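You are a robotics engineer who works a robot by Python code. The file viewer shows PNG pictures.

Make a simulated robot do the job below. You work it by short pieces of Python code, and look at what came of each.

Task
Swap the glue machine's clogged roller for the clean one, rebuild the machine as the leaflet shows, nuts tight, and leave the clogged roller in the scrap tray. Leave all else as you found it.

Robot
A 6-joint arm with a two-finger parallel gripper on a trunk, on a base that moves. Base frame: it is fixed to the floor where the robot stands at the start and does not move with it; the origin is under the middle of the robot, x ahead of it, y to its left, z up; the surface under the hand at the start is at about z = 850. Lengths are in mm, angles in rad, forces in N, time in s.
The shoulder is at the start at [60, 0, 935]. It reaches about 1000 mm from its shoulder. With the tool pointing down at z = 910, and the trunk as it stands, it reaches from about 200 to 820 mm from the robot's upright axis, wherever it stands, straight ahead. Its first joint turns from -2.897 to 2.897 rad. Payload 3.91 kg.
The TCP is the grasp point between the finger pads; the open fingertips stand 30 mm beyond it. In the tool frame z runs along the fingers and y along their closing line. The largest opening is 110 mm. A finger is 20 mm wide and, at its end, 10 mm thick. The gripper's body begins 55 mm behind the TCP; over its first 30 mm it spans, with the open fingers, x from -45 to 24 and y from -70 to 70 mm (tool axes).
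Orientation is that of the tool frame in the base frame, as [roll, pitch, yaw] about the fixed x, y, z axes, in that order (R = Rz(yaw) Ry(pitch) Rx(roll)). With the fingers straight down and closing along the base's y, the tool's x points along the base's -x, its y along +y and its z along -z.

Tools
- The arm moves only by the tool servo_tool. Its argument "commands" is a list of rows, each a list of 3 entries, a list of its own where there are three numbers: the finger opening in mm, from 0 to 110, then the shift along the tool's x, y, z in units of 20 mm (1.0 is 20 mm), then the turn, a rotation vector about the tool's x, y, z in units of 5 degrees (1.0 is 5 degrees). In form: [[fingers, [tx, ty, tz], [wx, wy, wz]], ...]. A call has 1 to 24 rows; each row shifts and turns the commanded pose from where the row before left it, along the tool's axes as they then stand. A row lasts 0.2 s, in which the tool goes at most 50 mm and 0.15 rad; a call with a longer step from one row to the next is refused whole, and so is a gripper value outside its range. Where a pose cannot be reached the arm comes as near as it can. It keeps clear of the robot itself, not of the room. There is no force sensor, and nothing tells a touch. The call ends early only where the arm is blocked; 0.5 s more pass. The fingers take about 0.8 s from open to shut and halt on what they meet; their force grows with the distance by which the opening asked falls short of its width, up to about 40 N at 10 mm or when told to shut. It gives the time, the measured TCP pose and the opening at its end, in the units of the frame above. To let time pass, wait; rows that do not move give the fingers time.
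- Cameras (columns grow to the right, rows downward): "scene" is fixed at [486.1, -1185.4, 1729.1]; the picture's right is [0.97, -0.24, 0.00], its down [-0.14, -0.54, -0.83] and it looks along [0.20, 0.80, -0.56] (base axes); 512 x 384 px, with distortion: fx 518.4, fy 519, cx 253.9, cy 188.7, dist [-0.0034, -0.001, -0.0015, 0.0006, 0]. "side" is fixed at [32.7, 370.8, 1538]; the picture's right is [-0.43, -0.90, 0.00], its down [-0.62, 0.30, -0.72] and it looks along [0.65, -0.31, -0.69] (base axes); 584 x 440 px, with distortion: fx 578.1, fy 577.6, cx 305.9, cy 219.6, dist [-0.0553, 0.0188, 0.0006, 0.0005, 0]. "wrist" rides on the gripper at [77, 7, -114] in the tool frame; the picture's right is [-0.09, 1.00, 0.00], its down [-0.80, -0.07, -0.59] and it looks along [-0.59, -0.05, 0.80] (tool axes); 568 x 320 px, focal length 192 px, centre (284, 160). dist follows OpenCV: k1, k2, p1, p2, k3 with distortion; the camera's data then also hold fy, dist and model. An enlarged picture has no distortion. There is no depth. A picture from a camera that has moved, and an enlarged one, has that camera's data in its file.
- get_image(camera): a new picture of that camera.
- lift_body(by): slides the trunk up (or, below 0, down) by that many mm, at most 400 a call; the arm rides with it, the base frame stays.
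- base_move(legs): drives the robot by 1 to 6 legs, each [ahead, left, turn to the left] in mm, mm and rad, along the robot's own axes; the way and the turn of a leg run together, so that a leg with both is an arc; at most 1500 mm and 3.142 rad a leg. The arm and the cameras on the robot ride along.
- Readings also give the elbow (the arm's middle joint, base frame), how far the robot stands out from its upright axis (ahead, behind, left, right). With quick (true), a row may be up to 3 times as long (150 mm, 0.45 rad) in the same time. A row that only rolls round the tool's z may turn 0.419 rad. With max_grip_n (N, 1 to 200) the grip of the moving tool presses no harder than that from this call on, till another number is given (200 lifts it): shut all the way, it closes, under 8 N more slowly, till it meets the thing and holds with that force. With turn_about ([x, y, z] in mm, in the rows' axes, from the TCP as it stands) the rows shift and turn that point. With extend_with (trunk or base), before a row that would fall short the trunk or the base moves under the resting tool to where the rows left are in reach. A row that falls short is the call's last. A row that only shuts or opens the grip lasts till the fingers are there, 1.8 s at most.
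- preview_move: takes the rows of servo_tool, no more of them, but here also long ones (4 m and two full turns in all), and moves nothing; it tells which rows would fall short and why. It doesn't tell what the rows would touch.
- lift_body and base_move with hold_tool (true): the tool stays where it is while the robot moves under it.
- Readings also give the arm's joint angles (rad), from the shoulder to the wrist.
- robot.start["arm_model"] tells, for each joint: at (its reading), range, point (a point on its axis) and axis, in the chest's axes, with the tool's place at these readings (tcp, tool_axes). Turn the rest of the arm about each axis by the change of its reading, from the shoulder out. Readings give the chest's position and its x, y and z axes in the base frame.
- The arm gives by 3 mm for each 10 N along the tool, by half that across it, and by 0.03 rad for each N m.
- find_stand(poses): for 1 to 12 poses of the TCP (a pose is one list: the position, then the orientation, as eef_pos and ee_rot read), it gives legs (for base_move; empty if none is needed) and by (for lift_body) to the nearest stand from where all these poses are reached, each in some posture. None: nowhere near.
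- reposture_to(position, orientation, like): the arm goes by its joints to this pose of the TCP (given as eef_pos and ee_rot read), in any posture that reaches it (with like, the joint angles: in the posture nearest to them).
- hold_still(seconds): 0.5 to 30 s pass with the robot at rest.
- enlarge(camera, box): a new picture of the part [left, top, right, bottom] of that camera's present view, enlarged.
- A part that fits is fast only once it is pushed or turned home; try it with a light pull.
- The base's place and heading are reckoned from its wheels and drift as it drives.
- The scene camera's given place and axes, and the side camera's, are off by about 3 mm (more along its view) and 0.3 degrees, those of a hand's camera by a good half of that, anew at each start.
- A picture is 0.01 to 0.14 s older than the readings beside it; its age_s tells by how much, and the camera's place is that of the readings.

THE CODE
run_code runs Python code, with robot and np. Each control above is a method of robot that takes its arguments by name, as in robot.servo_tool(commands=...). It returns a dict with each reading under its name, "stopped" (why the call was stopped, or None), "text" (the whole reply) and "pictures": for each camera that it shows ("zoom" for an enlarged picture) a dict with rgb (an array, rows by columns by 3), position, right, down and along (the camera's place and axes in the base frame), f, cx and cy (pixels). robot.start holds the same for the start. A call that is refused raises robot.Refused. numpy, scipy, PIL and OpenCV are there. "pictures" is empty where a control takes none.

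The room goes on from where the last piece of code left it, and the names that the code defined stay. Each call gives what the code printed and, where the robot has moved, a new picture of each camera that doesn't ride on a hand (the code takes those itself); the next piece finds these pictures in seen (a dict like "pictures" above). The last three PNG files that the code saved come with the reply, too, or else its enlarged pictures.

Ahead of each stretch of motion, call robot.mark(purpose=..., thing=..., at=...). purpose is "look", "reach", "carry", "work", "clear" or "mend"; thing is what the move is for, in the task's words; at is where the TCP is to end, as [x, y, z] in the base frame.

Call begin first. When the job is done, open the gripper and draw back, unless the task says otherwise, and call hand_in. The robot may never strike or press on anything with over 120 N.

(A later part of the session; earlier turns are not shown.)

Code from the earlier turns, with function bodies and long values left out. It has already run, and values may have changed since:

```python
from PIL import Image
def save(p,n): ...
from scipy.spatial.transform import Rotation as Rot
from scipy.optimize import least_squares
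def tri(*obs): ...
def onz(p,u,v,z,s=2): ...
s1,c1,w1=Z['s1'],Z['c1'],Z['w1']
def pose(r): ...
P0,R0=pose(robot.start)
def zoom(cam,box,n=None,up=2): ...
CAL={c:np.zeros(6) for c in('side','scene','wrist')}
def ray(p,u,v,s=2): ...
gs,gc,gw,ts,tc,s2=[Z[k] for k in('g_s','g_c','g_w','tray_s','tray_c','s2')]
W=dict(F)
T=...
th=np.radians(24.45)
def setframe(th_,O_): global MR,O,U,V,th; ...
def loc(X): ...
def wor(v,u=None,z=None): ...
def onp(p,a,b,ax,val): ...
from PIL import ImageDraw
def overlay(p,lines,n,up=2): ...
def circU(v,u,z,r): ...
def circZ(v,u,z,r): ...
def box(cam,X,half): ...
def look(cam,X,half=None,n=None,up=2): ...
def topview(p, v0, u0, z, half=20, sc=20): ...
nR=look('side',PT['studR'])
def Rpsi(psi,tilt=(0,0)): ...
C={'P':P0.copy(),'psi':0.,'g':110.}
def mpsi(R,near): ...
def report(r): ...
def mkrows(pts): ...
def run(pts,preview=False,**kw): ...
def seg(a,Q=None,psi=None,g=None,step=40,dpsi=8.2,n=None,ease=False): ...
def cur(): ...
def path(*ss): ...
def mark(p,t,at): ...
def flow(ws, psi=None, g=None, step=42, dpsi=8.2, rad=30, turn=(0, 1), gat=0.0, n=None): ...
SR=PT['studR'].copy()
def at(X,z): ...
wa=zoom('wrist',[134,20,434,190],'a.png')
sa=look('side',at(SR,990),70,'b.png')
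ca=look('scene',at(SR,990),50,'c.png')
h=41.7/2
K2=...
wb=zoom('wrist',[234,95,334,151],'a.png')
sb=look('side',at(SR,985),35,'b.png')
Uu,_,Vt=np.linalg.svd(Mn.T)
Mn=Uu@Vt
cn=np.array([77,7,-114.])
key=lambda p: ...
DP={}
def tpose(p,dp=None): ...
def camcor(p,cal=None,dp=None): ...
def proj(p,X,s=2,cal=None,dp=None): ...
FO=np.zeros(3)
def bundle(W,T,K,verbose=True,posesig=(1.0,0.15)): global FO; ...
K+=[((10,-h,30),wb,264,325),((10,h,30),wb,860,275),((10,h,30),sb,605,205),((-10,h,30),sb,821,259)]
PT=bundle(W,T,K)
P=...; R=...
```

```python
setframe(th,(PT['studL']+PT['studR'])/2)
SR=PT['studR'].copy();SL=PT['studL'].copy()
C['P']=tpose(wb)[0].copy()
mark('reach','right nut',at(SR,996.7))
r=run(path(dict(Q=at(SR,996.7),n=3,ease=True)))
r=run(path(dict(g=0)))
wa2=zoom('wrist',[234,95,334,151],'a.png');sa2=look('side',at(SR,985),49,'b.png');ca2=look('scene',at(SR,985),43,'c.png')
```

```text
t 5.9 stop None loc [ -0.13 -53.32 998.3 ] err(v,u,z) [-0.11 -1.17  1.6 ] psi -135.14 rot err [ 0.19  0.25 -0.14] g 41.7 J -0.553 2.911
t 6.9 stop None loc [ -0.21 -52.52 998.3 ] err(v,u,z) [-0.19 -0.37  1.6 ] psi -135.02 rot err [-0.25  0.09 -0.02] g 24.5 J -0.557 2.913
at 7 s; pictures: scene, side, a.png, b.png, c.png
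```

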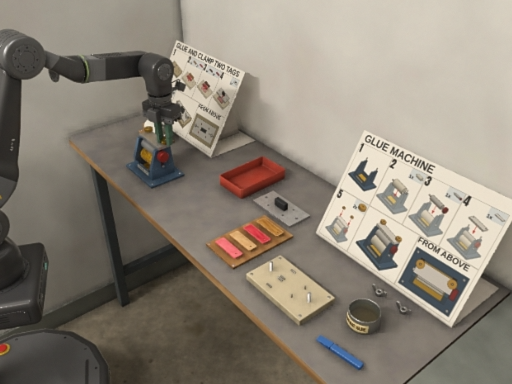

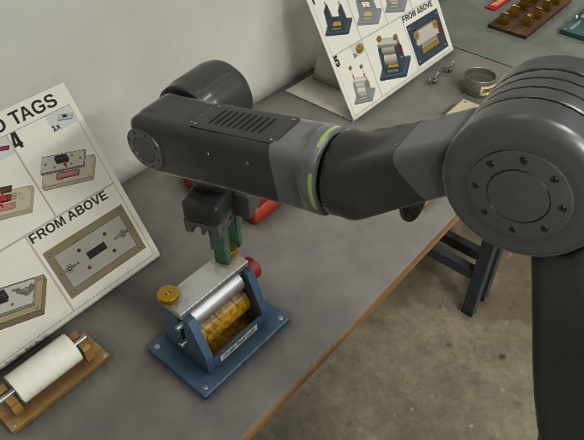

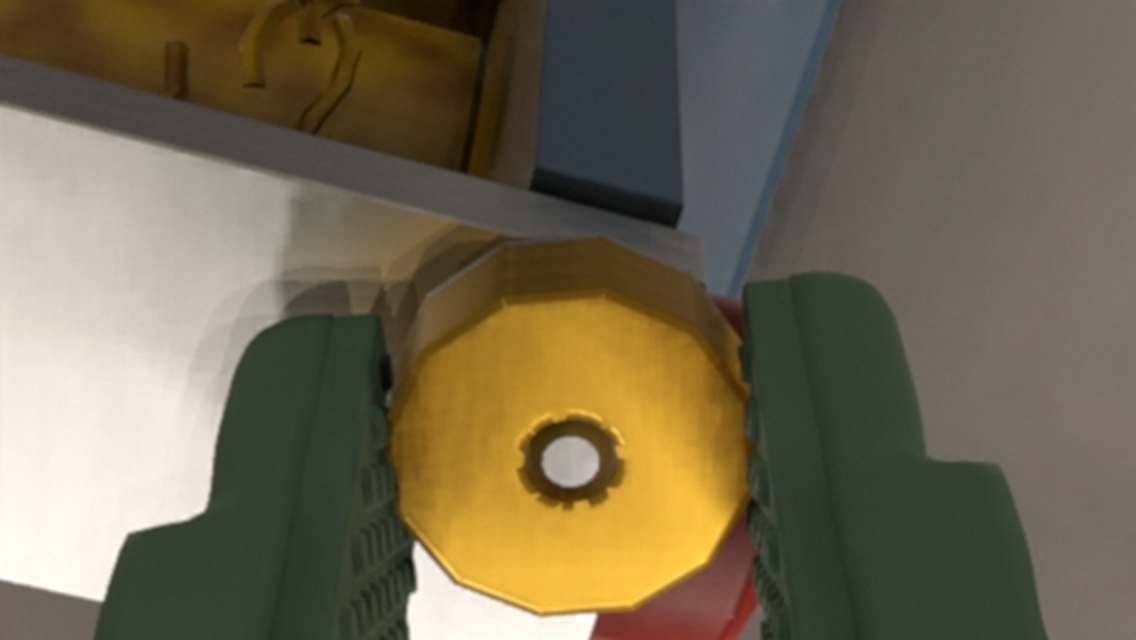

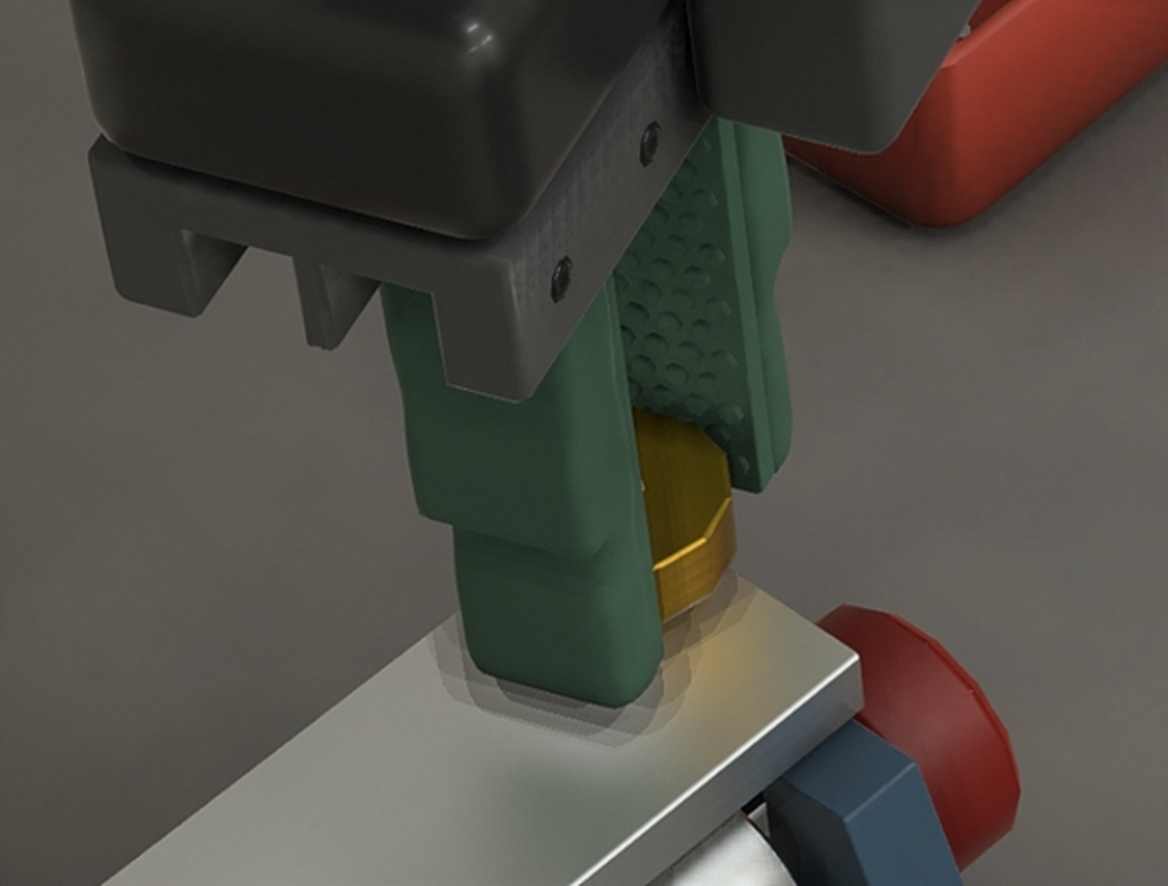

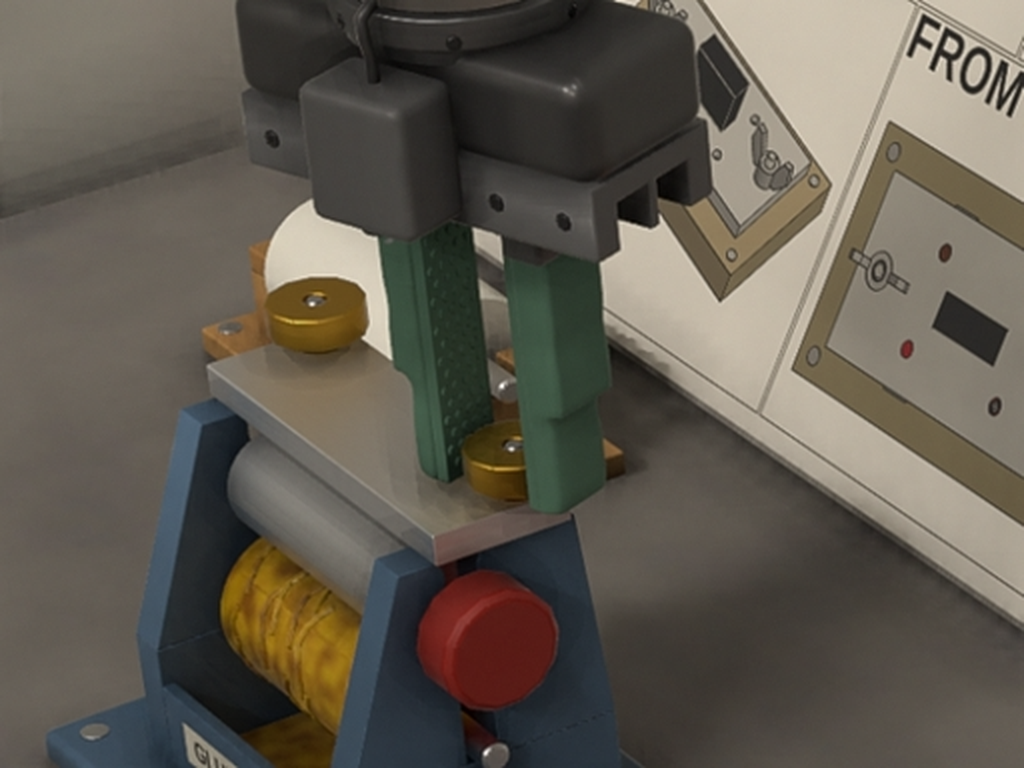

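```python
def turnpts(d,dz,g=None,first=8,start=None,last=8):
    # roll by d degrees; small rows at both ends and in the middle carry the rise
    P,ps,gg=start or cur();g=gg if g is None else g;s=np.sign(d)
    n=int(np.ceil((abs(d)-first-last)/23.5));st=[first]+[(abs(d)-first-last)/n]*n+[last]
    a=np.cumsum(st)*s
    return [(P+np.array([0,0,dz*(i+1)/len(st)]),ps+a[i],g) for i in range(len(st))]
mark('work','unscrew right nut',at(SR,998.5))
try:
    r=run(turnpts(330,1.5))
except robot.Refused as e: print('refused',e)
wa3=zoom('wrist',[234,95,334,151],'a.png');sa3=look('side',at(SR,985),49,'b.png');ca3=look('scene',at(SR,985),43,'c.png')
```

```text
t 10.5 stop None loc [  0.1  -52.33 997.9 ] err(v,u,z) [ 0.12 -0.18 -0.3 ] psi 195.01 rot err [0.02 0.34 0.01] g 24.0 J -0.555 -2.85
at 10 s; pictures: scene, side, a.png, b.png, c.png
```

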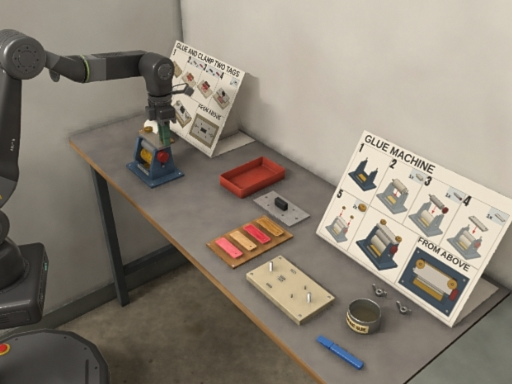

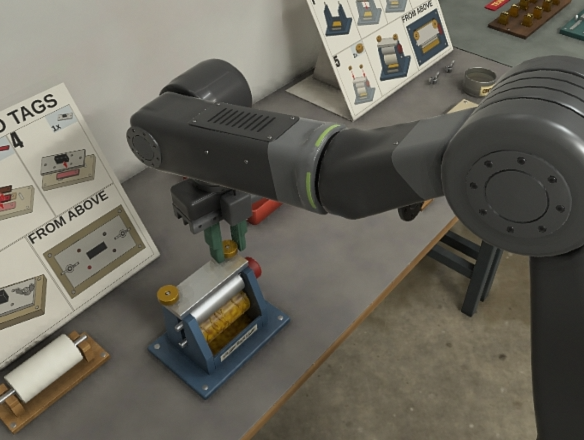

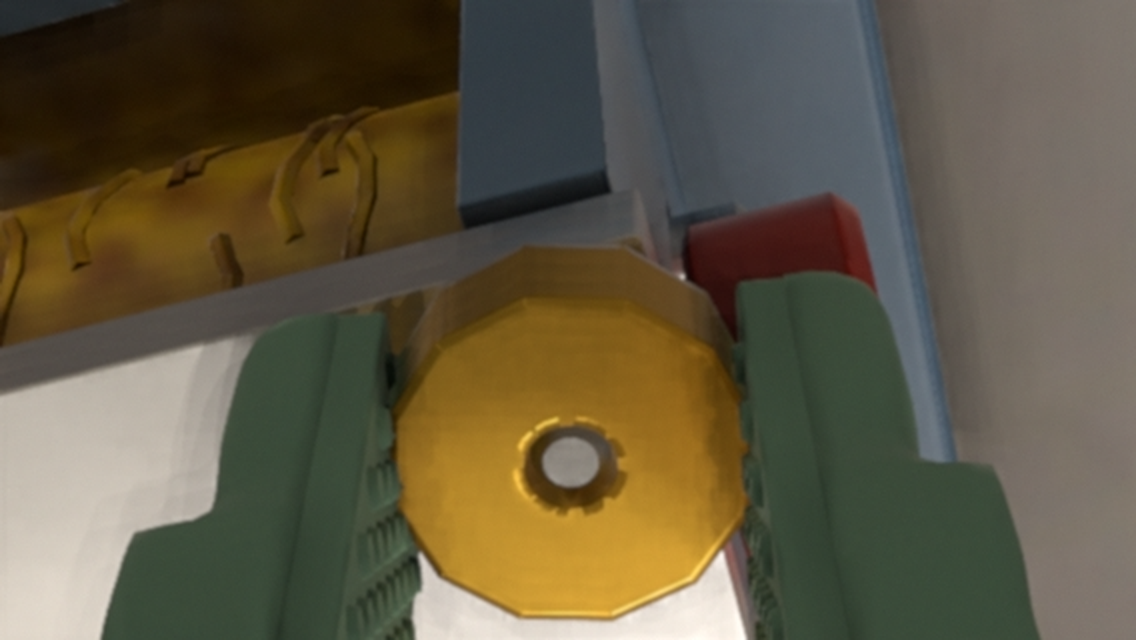

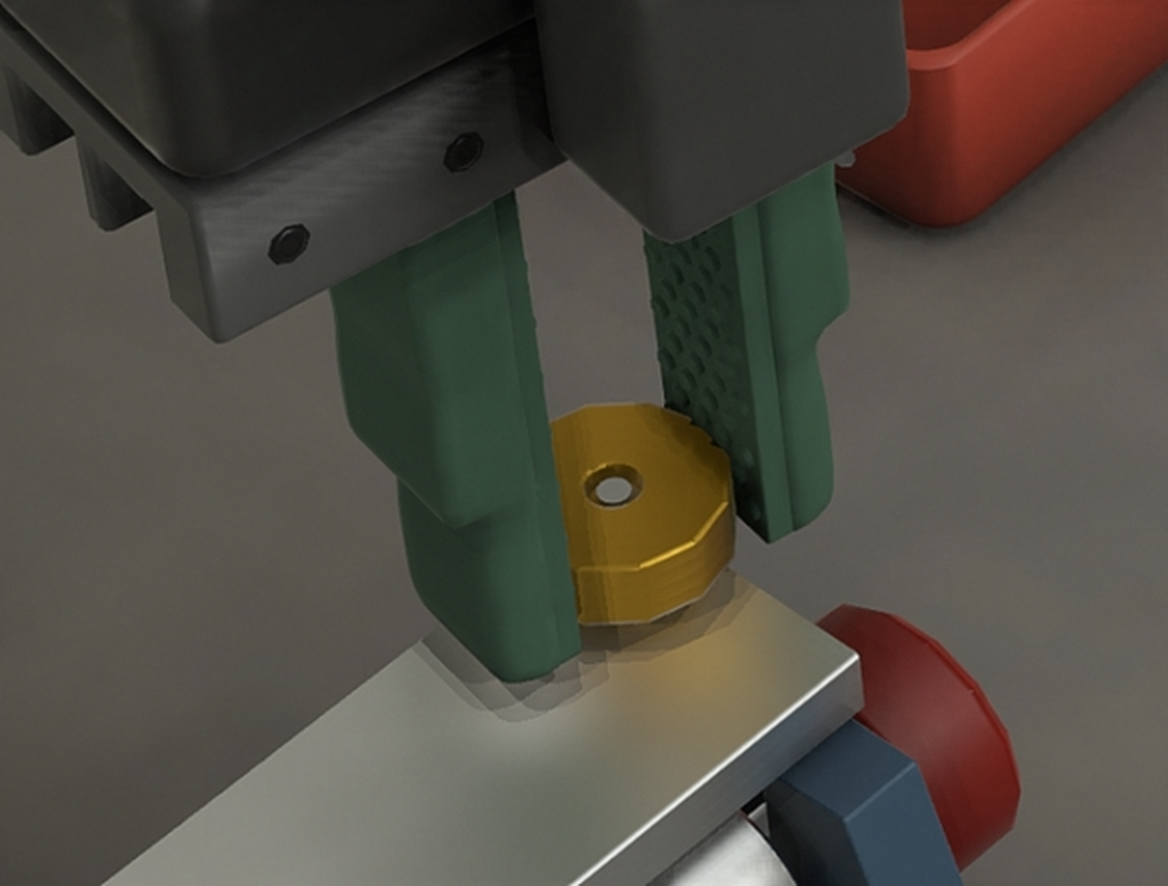

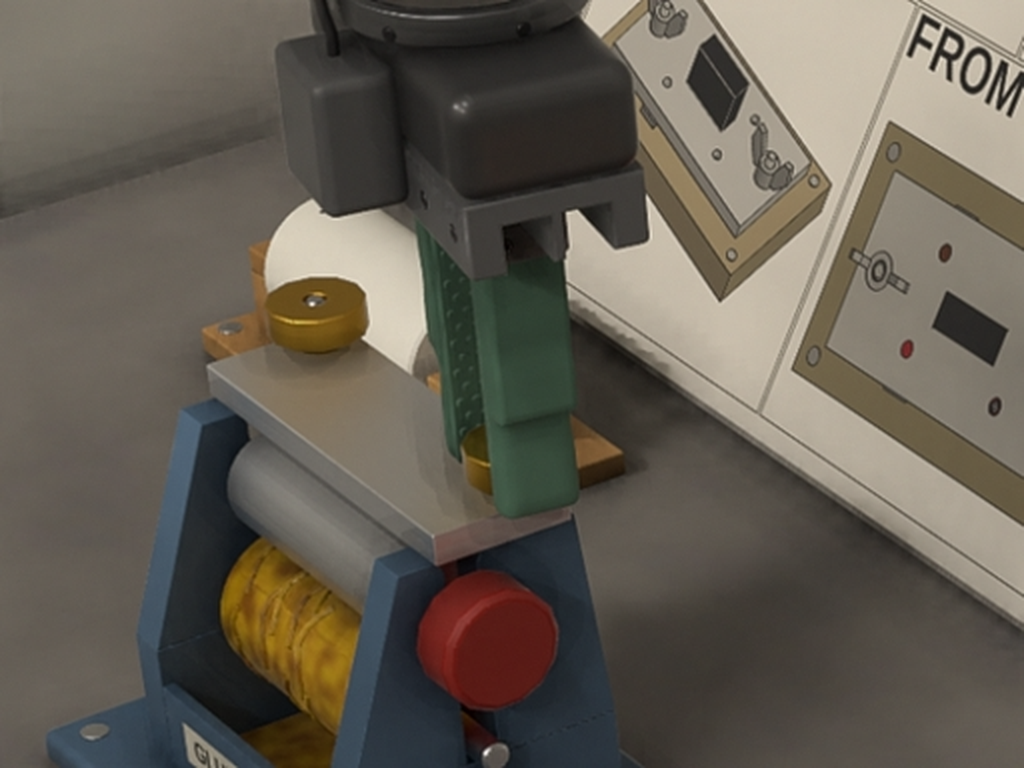

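```python
sb3=look('side',at(SR,978),25)
print(proj(sa3,SR))
ims=[np.hstack([topview(nR,0,-52.15,976.9,16,12)]+[topview(sb3,0,-52.15,z,16,12) for z in(977.8,)])]
Image.fromarray(np.vstack(ims)).resize((1152,576),Image.LANCZOS).save('a.png')
overlay(sb3,[circZ(0,-52.15,z,13.45) for z in(976.9,977.9)]+[circZ(0,-52.15,977.15,2)],'b.png')
```

```text
[614.07 490.46]
at 10 s; pictures: a.png, b.png
```

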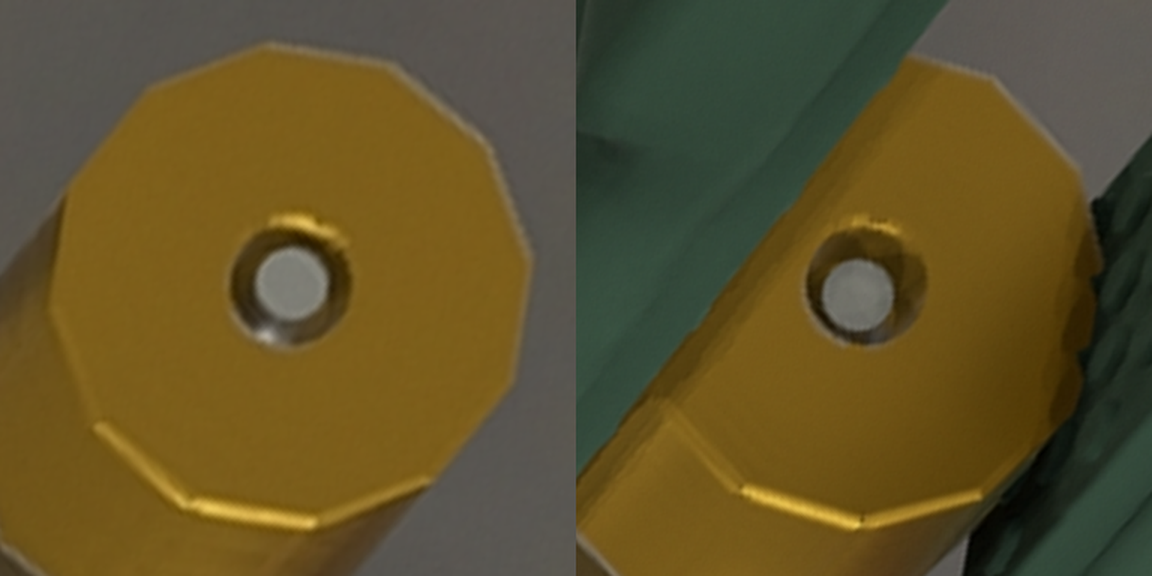

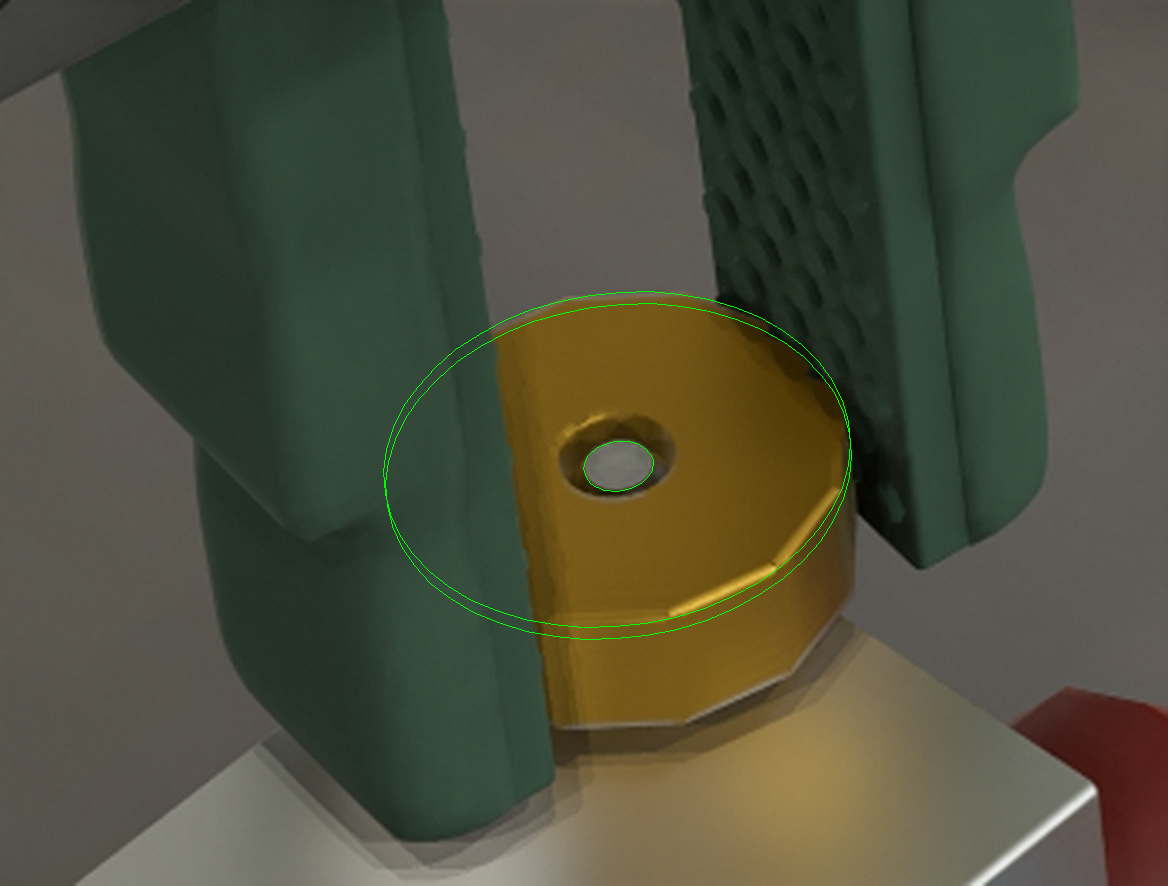

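```python
def nutz(S,n=None):
    p=look('side',at(S,980),25); return p
def stroke_off(S,zg,a0=-135,d=330,rise=3.6):
    # let go, roll back, grip, turn anticlockwise with a light pull
    pts=path(dict(g=36))
    pts+=turnpts(a0-C['psi'],zg-C['P'][2],start=pts[-1])
    pts+=seg(pts[-1],g=0)
    run(pts)
    return run(turnpts(d,rise))
def show_nut(S,z,n='b.png'):
    p=look('side',at(S,z),25);l=loc(S)
    overlay(p,[circZ(l[0],l[1],z,13.45),circZ(l[0],l[1],z,3.5)],n);return p
mark('work','unscrew right nut',at(SR,1000))
r=stroke_off(SR,997.0)
wa4=zoom('wrist',[234,95,334,151],'a.png');show_nut(SR,978.75);
```

```text
t 15.2 stop None loc [ -0.74 -53.7  997.3 ] err(v,u,z) [-0.73 -1.55  0.3 ] psi -135.08 rot err [ 0.02  0.37 -0.08] g 25.8 J -0.553 2.913
t 18.8 stop None loc [ -0.84 -51.02 998.5 ] err(v,u,z) [-0.83  1.13 -2.1 ] psi 195.18 rot err [0.04 0.46 0.18] g 25.5 J -0.553 -2.852
at 19 s; pictures: scene, side, a.png, b.png
```

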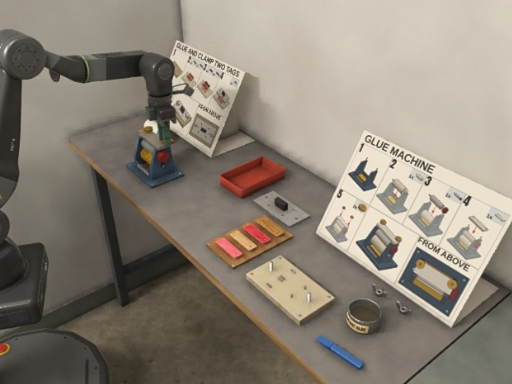

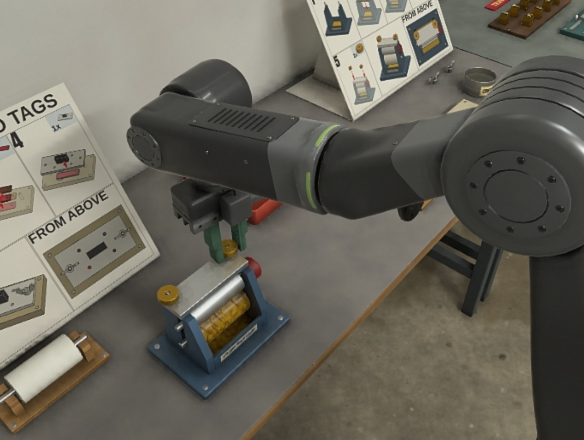

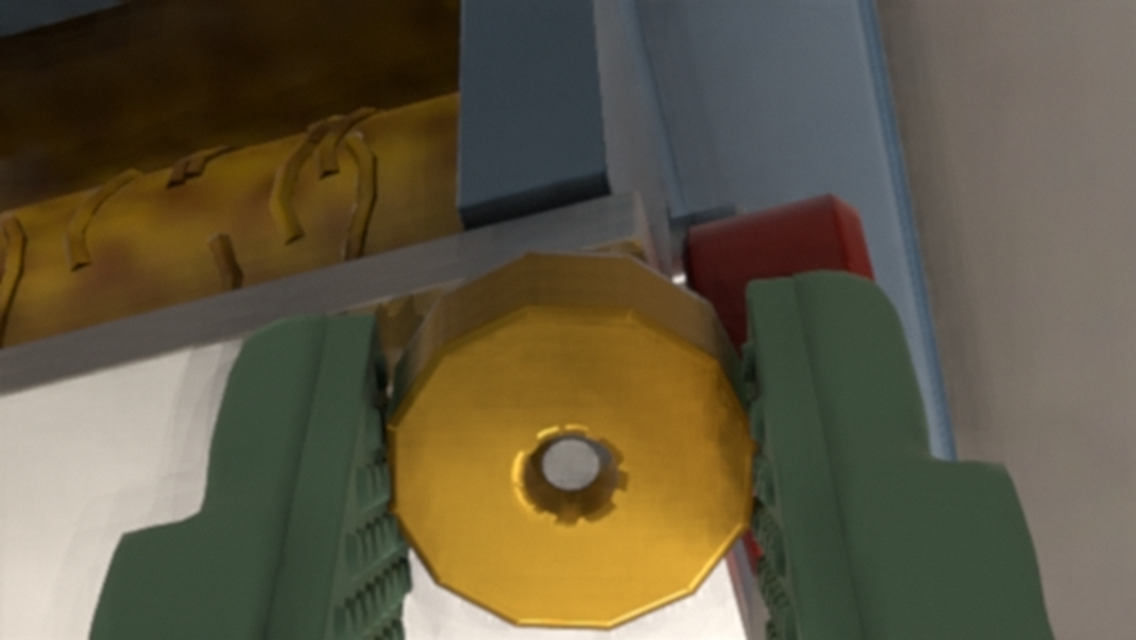

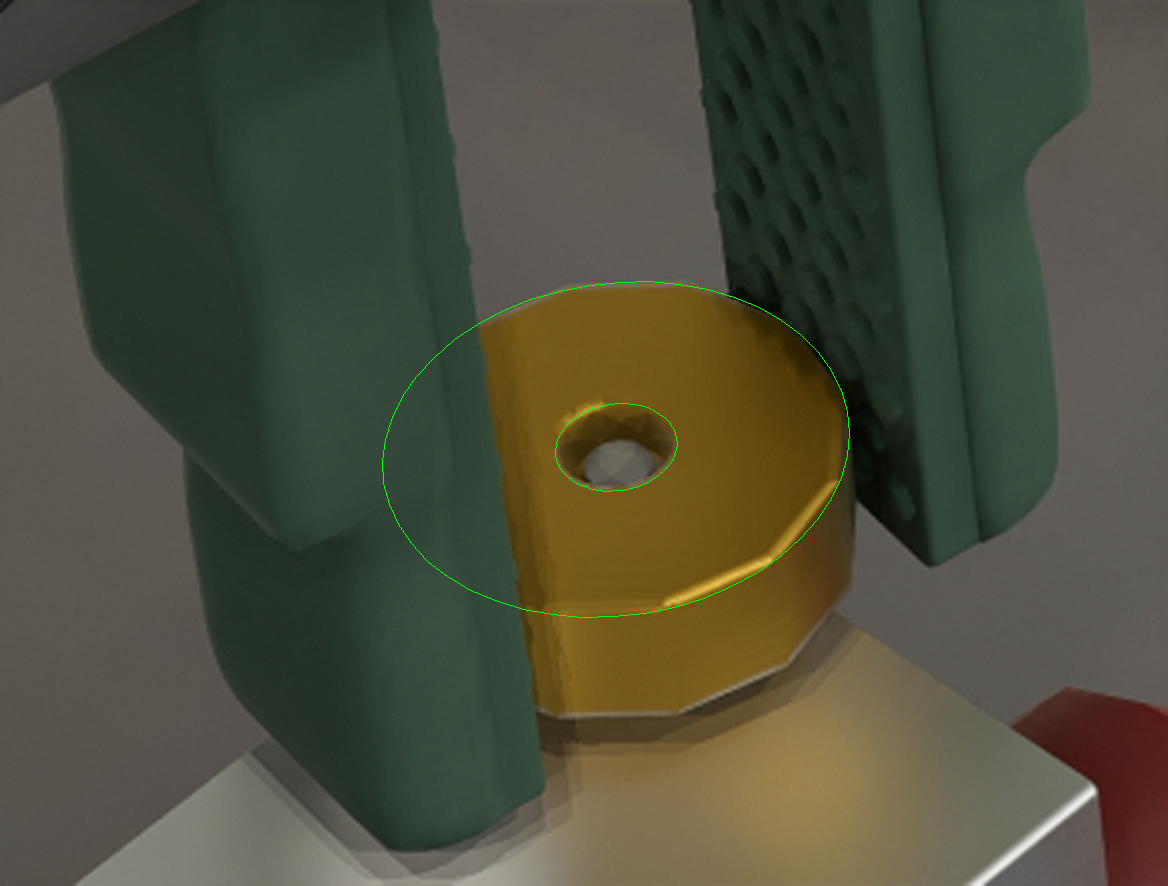

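```python
def check(S,z,n='a.png'):
    p=look('side',at(S,z),25);l=loc(S)
    overlay(p,[circZ(l[0],l[1],z,13.45),circZ(l[0],l[1],z,3.5)],'/tmp/x.png')
    w=zoom('wrist',[234,95,334,151])
    a=Image.open('/tmp/x.png').crop((300,180,940,820))
    b=Image.fromarray(w['rgb']).resize((1136,640),Image.LANCZOS).crop((250,0,890,640))
    im=Image.new('RGB',(1280,640));im.paste(a,(0,0));im.paste(b,(640,0));im.save(n)
    return p,w
mark('work','unscrew right nut',at(SR,1002))
r=stroke_off(SR,998.0,a0=-139,d=338,rise=4)
check(SR,979.7);
```

```text
t 23.8 stop None loc [ -0.99 -51.83 997.  ] err(v,u,z) [-0.97  0.32 -1.  ] psi -139.09 rot err [-0.08  0.16 -0.09] g 25.3 J -0.555 2.981
t 27.4 stop None loc [  0.25 -51.52 998.  ] err(v,u,z) [ 0.27  0.63 -4.  ] psi 198.56 rot err [-0.02  0.17 -0.44] g 25.2 J -0.555 -2.913
at 27 s; pictures: scene, side, x.png, a.png
```

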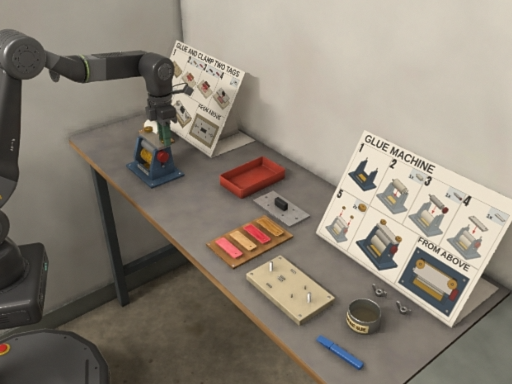

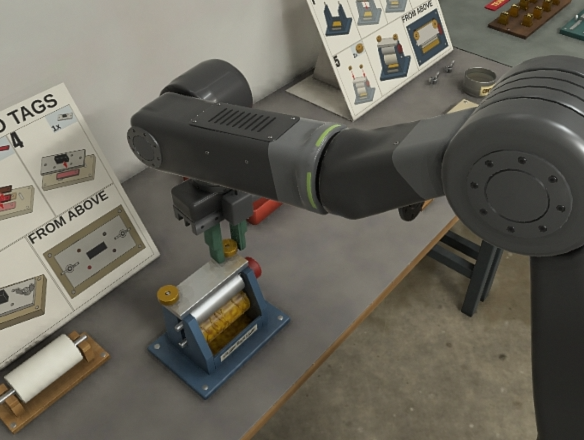

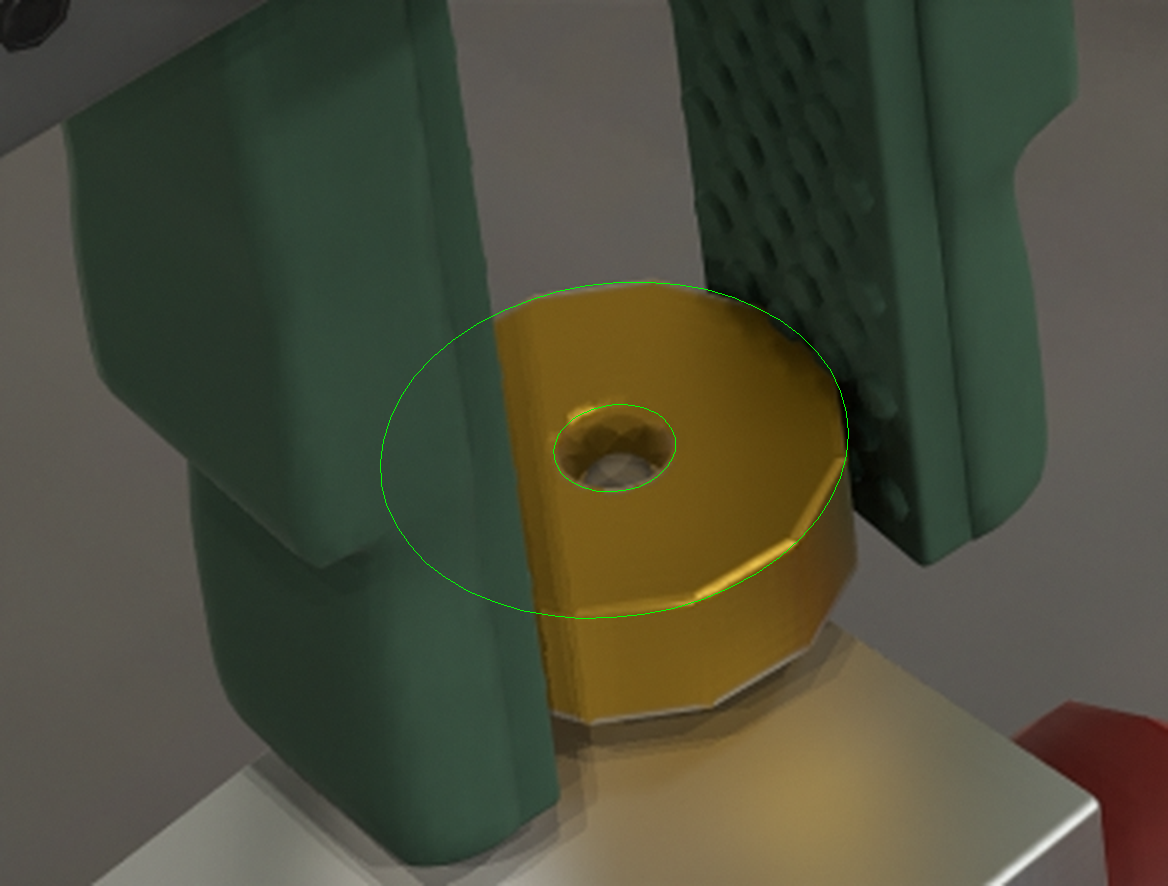

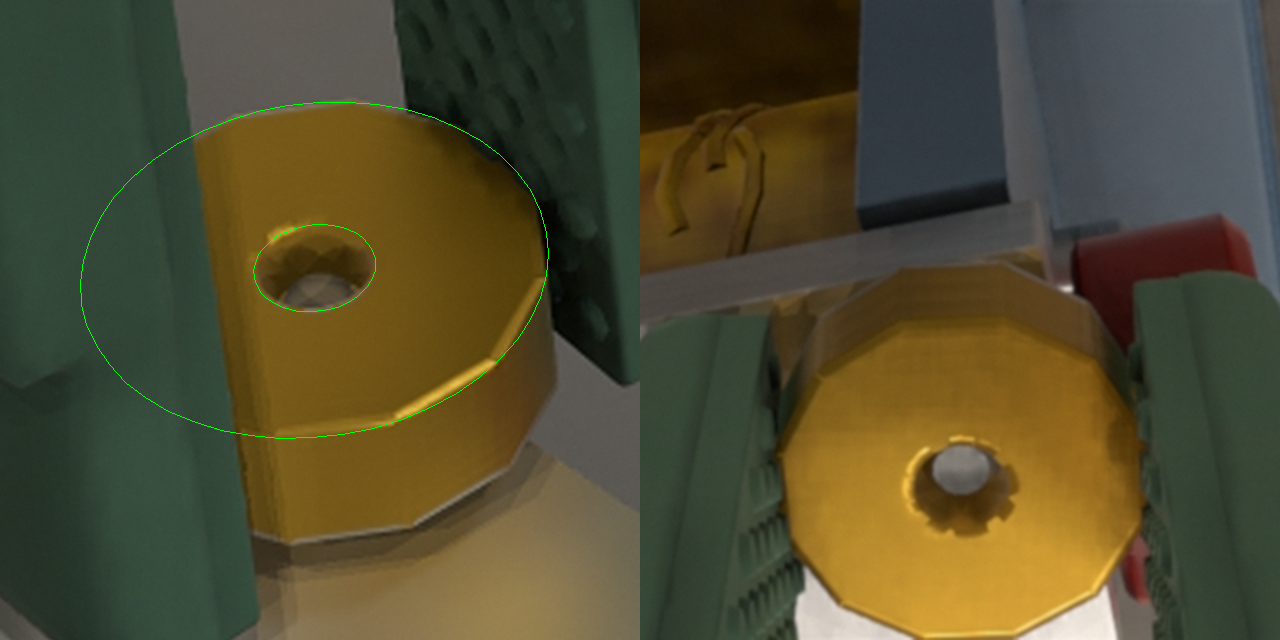

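```python
def check(S,z,n='a.png'):
    p=look('side',at(S,z),25);l=loc(S)
    a=Image.fromarray(p['rgb']).resize((1168,886),Image.LANCZOS);d=ImageDraw.Draw(a)
    for L in[circZ(l[0],l[1],z,13.45),circZ(l[0],l[1],z,3.5)]: d.line([tuple(q) for q in proj(p,np.array(L))],fill=(0,255,0))
    w=zoom('wrist',[234,100,334,156])
    a=a.crop((300,180,940,820))
    b=Image.fromarray(w['rgb']).resize((1136,640),Image.LANCZOS).crop((250,0,890,640))
    im=Image.new('RGB',(1280,640));im.paste(a,(0,0));im.paste(b,(640,0));im.save(n)
    return p,w
mark('work','unscrew right nut',at(SR,1003))
r=stroke_off(SR,1002.0,a0=-134,d=330,rise=3.6)
check(SR,980.6);
```

```text
t 32.1 stop None loc [  -0.63  -52.   1000.1 ] err(v,u,z) [-0.61  0.15 -1.9 ] psi -133.76 rot err [0.14 0.36 0.24] g 24.5 J -0.552 2.887
t 35.7 stop None loc [  -0.8   -52.14 1001.1 ] err(v,u,z) [-0.78  0.01 -4.5 ] psi 195.87 rot err [ 0.08  0.33 -0.13] g 24.1 J -0.553 -2.868
at 36 s; pictures: scene, side, a.png
```

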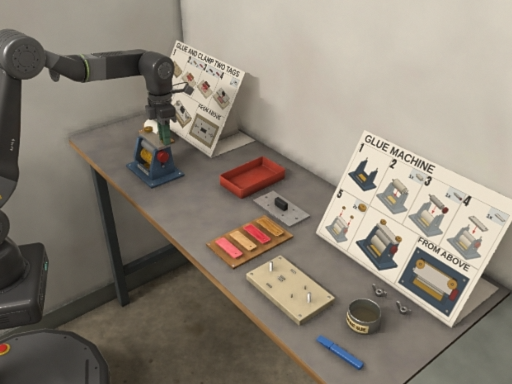

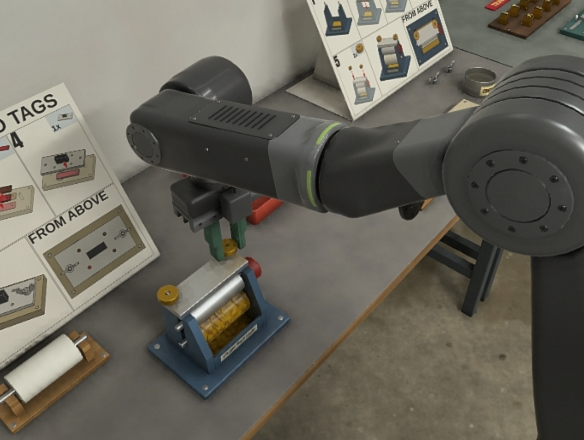

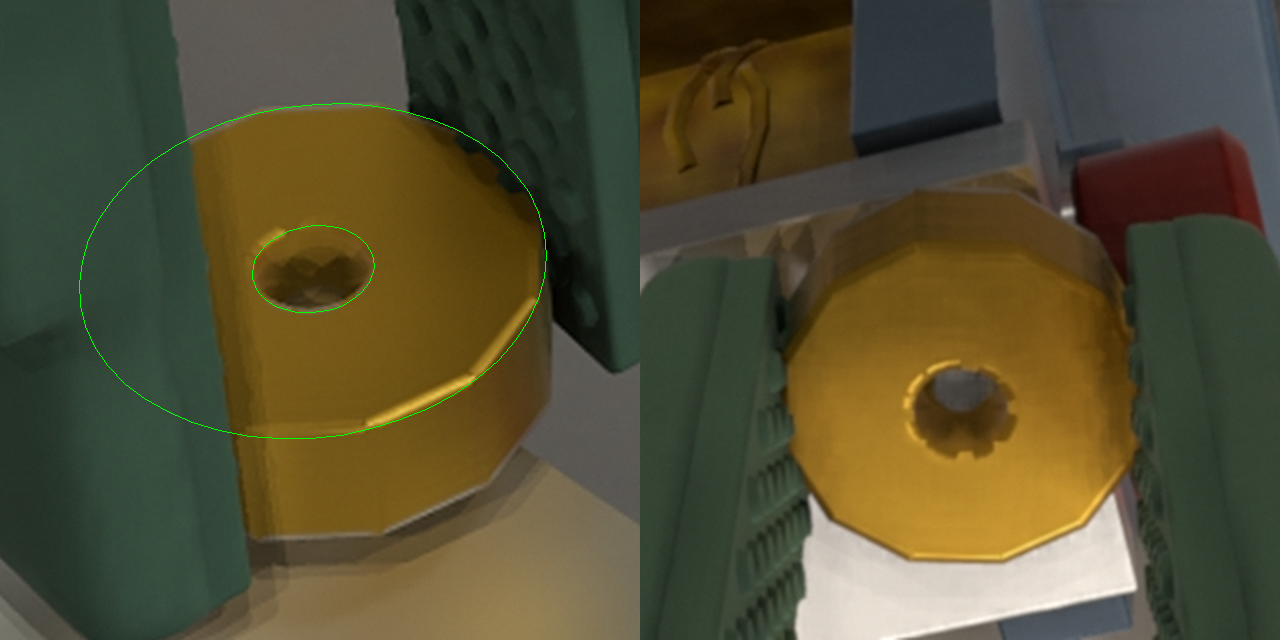

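```python
def stroke_off(S,zg,a0=-135,d=330,rise=3.8):
    pts=seg(cur(),Q=at(C['P'],zg))
    pts+=seg(pts[-1],g=36)
    pts+=turnpts(a0-C['psi'],0,start=pts[-1])
    pts+=seg(pts[-1],g=0)
    r0=run(pts);r1=run(turnpts(d,rise))
    return r1['eef_pos'][2]-r0['eef_pos'][2]
mark('work','unscrew right nut',at(SR,1005))
nk=4
for i in range(2):
    dz=stroke_off(SR,1002.0+.9*(nk-3),a0=-137,d=334);nk+=1
    print('stroke',nk,'rise',dz)
    if dz>2.3: break
check(SR,976.9+.92*nk);
```

```text
t 40.7 stop None loc [   0.06  -52.42 1001.1 ] err(v,u,z) [ 0.08 -0.27 -1.8 ] psi -136.74 rot err [0.09 0.21 0.26] g 25.7 J -0.553 2.937
t 44.3 stop None loc [  -1.15  -52.42 1004.6 ] err(v,u,z) [-1.13 -0.27 -2.1 ] psi 197.19 rot err [ 0.25 -0.15  0.19] g 25.7 J -0.553 -2.889
stroke 5 rise 3.5
at 44 s; pictures: scene, side, a.png
```

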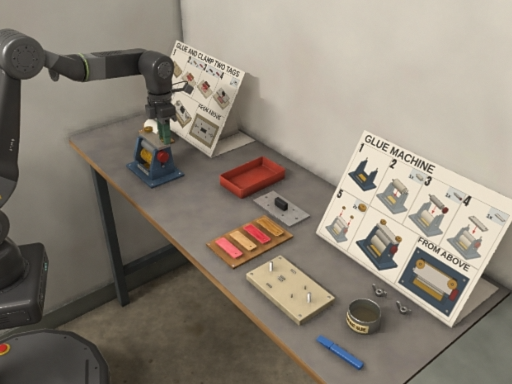

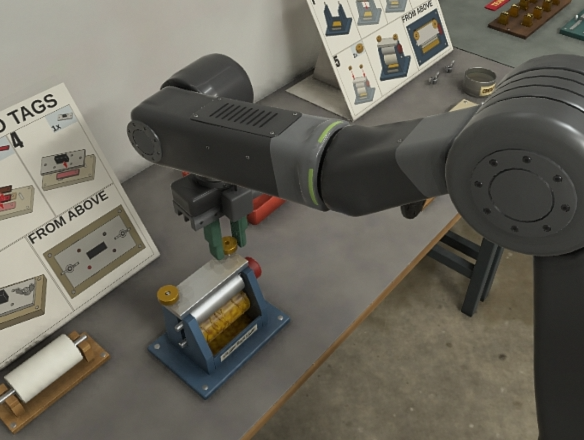

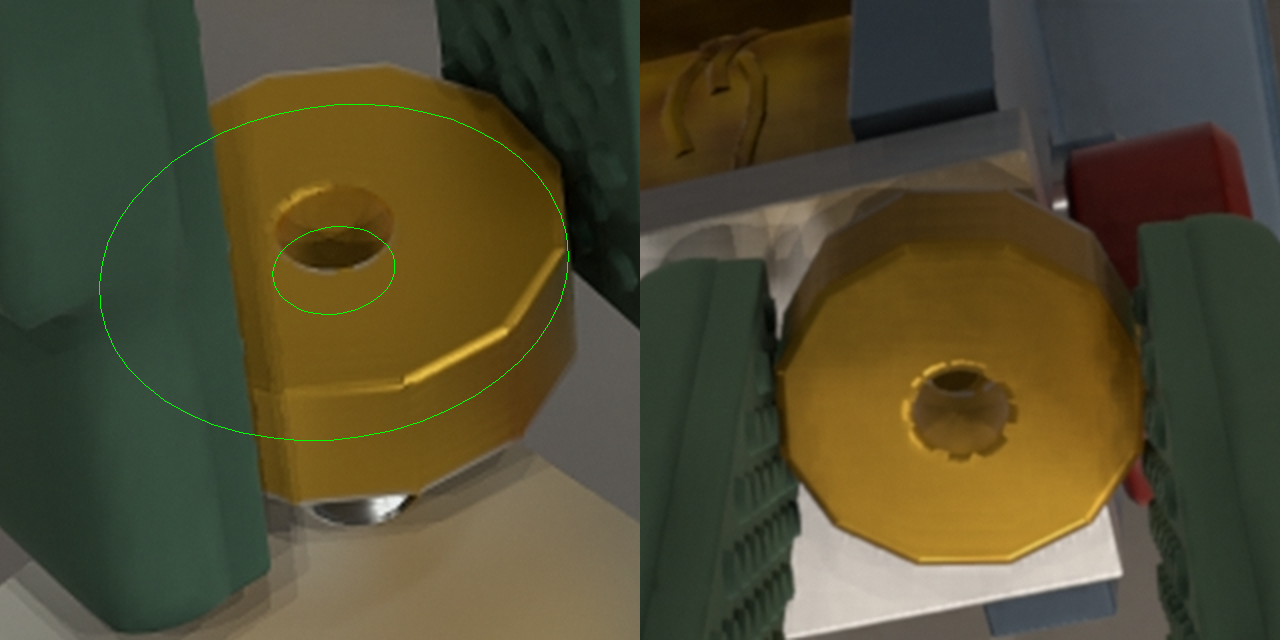

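```python
print('table z',[tri(*o)[0][2].round(1) for o in[((ts,1069,434),(tc,492,636)),((ts,814,301),(ts,814,301),(tc,698,541))][:1]],onp(s1,511,857,1,82),onp(c1,452,750,1,-82))
NR=wor(-90,-165,0)
mark('carry','right nut',at(NR,883.5))
pts=flow([at(SR,1035),at(NR,1005),at(NR,890)],psi=47,turn=(.12,.8),dpsi=16,rad=22)
print(len(pts))
try: r=run(pts)
except robot.Refused as e: print('refused',e)
w=zoom('wrist',[214,80,354,159],'a.png');s=look('side',at(NR,865),49,'b.png');c=look('scene',at(NR,865),43,'c.png')
```

```text
table z [np.float64(849.9)] [-77.46  82.   843.94] [-79.68 -82.   849.99]
14
refused row 3 steps farther than a row can; nothing moved
at 44 s; pictures: scene, side, a.png, b.png, c.png
```

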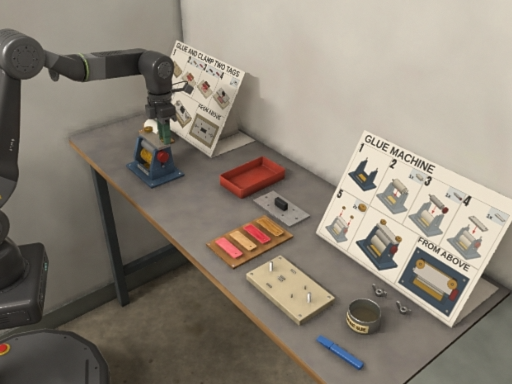

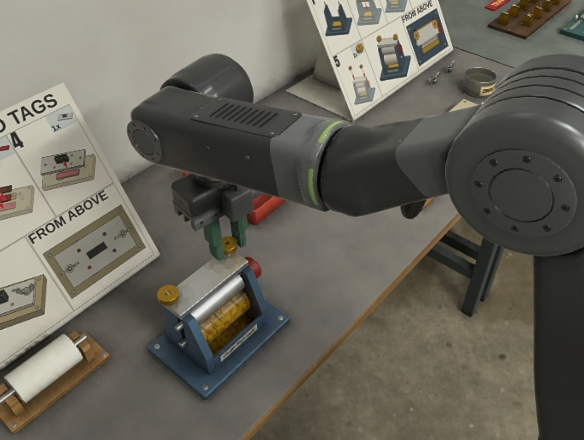

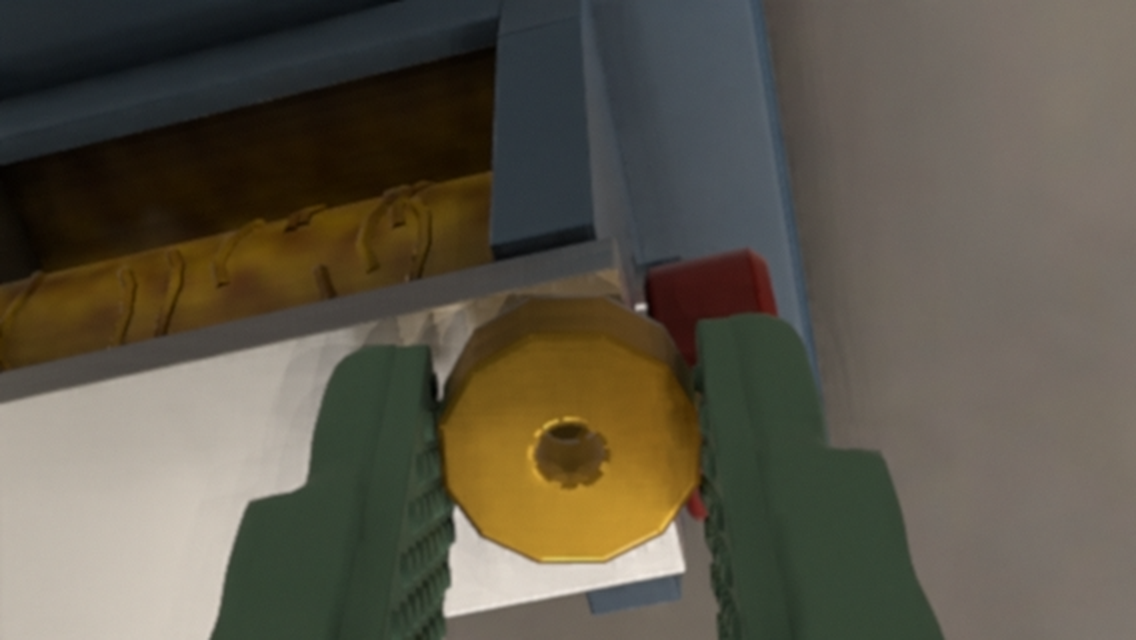

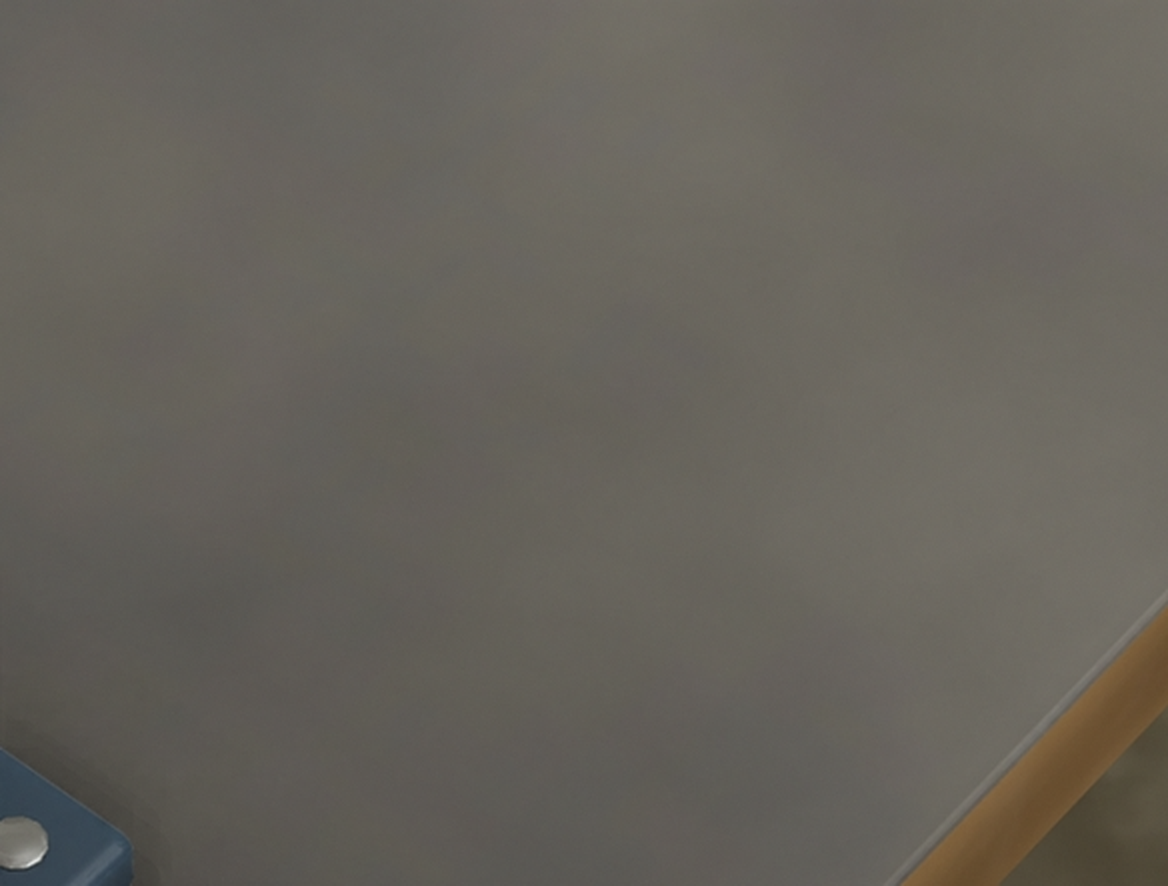

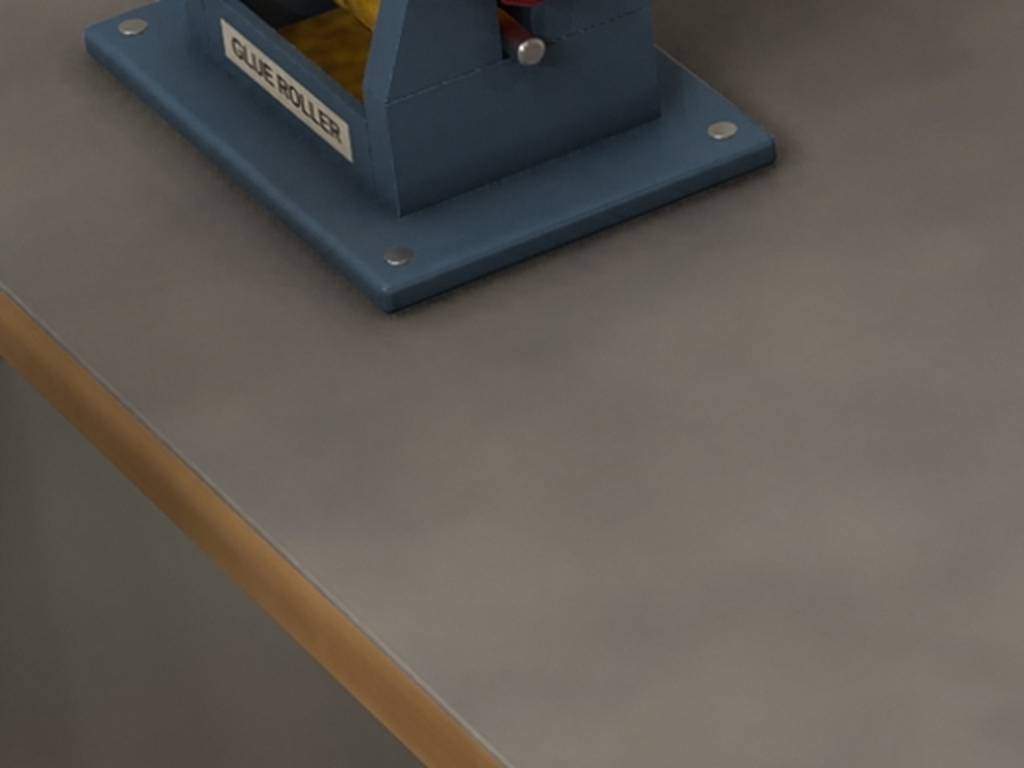

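```python
mark('carry','right nut',at(NR,883))
pts=flow([at(SR,1035),at(NR,1005),at(NR,883)],psi=62,turn=(.08,.9),dpsi=8.4,rad=22)
print(len(pts))
r=run(pts)
w=zoom('wrist',[214,80,354,159],'a.png');s=look('side',at(NR,865),35,'b.png');c=look('scene',at(NR,865),30,'c.png')
```

```text
20
t 48.6 stop None loc [ -91.16 -167.04  882.1 ] err(v,u,z) [-1.16 -2.04 -0.9 ] psi 62.14 rot err [ 0.13 -0.12  0.14] g 25.7 J -0.335 -0.75
at 49 s; pictures: scene, side, a.png, b.png, c.png
```

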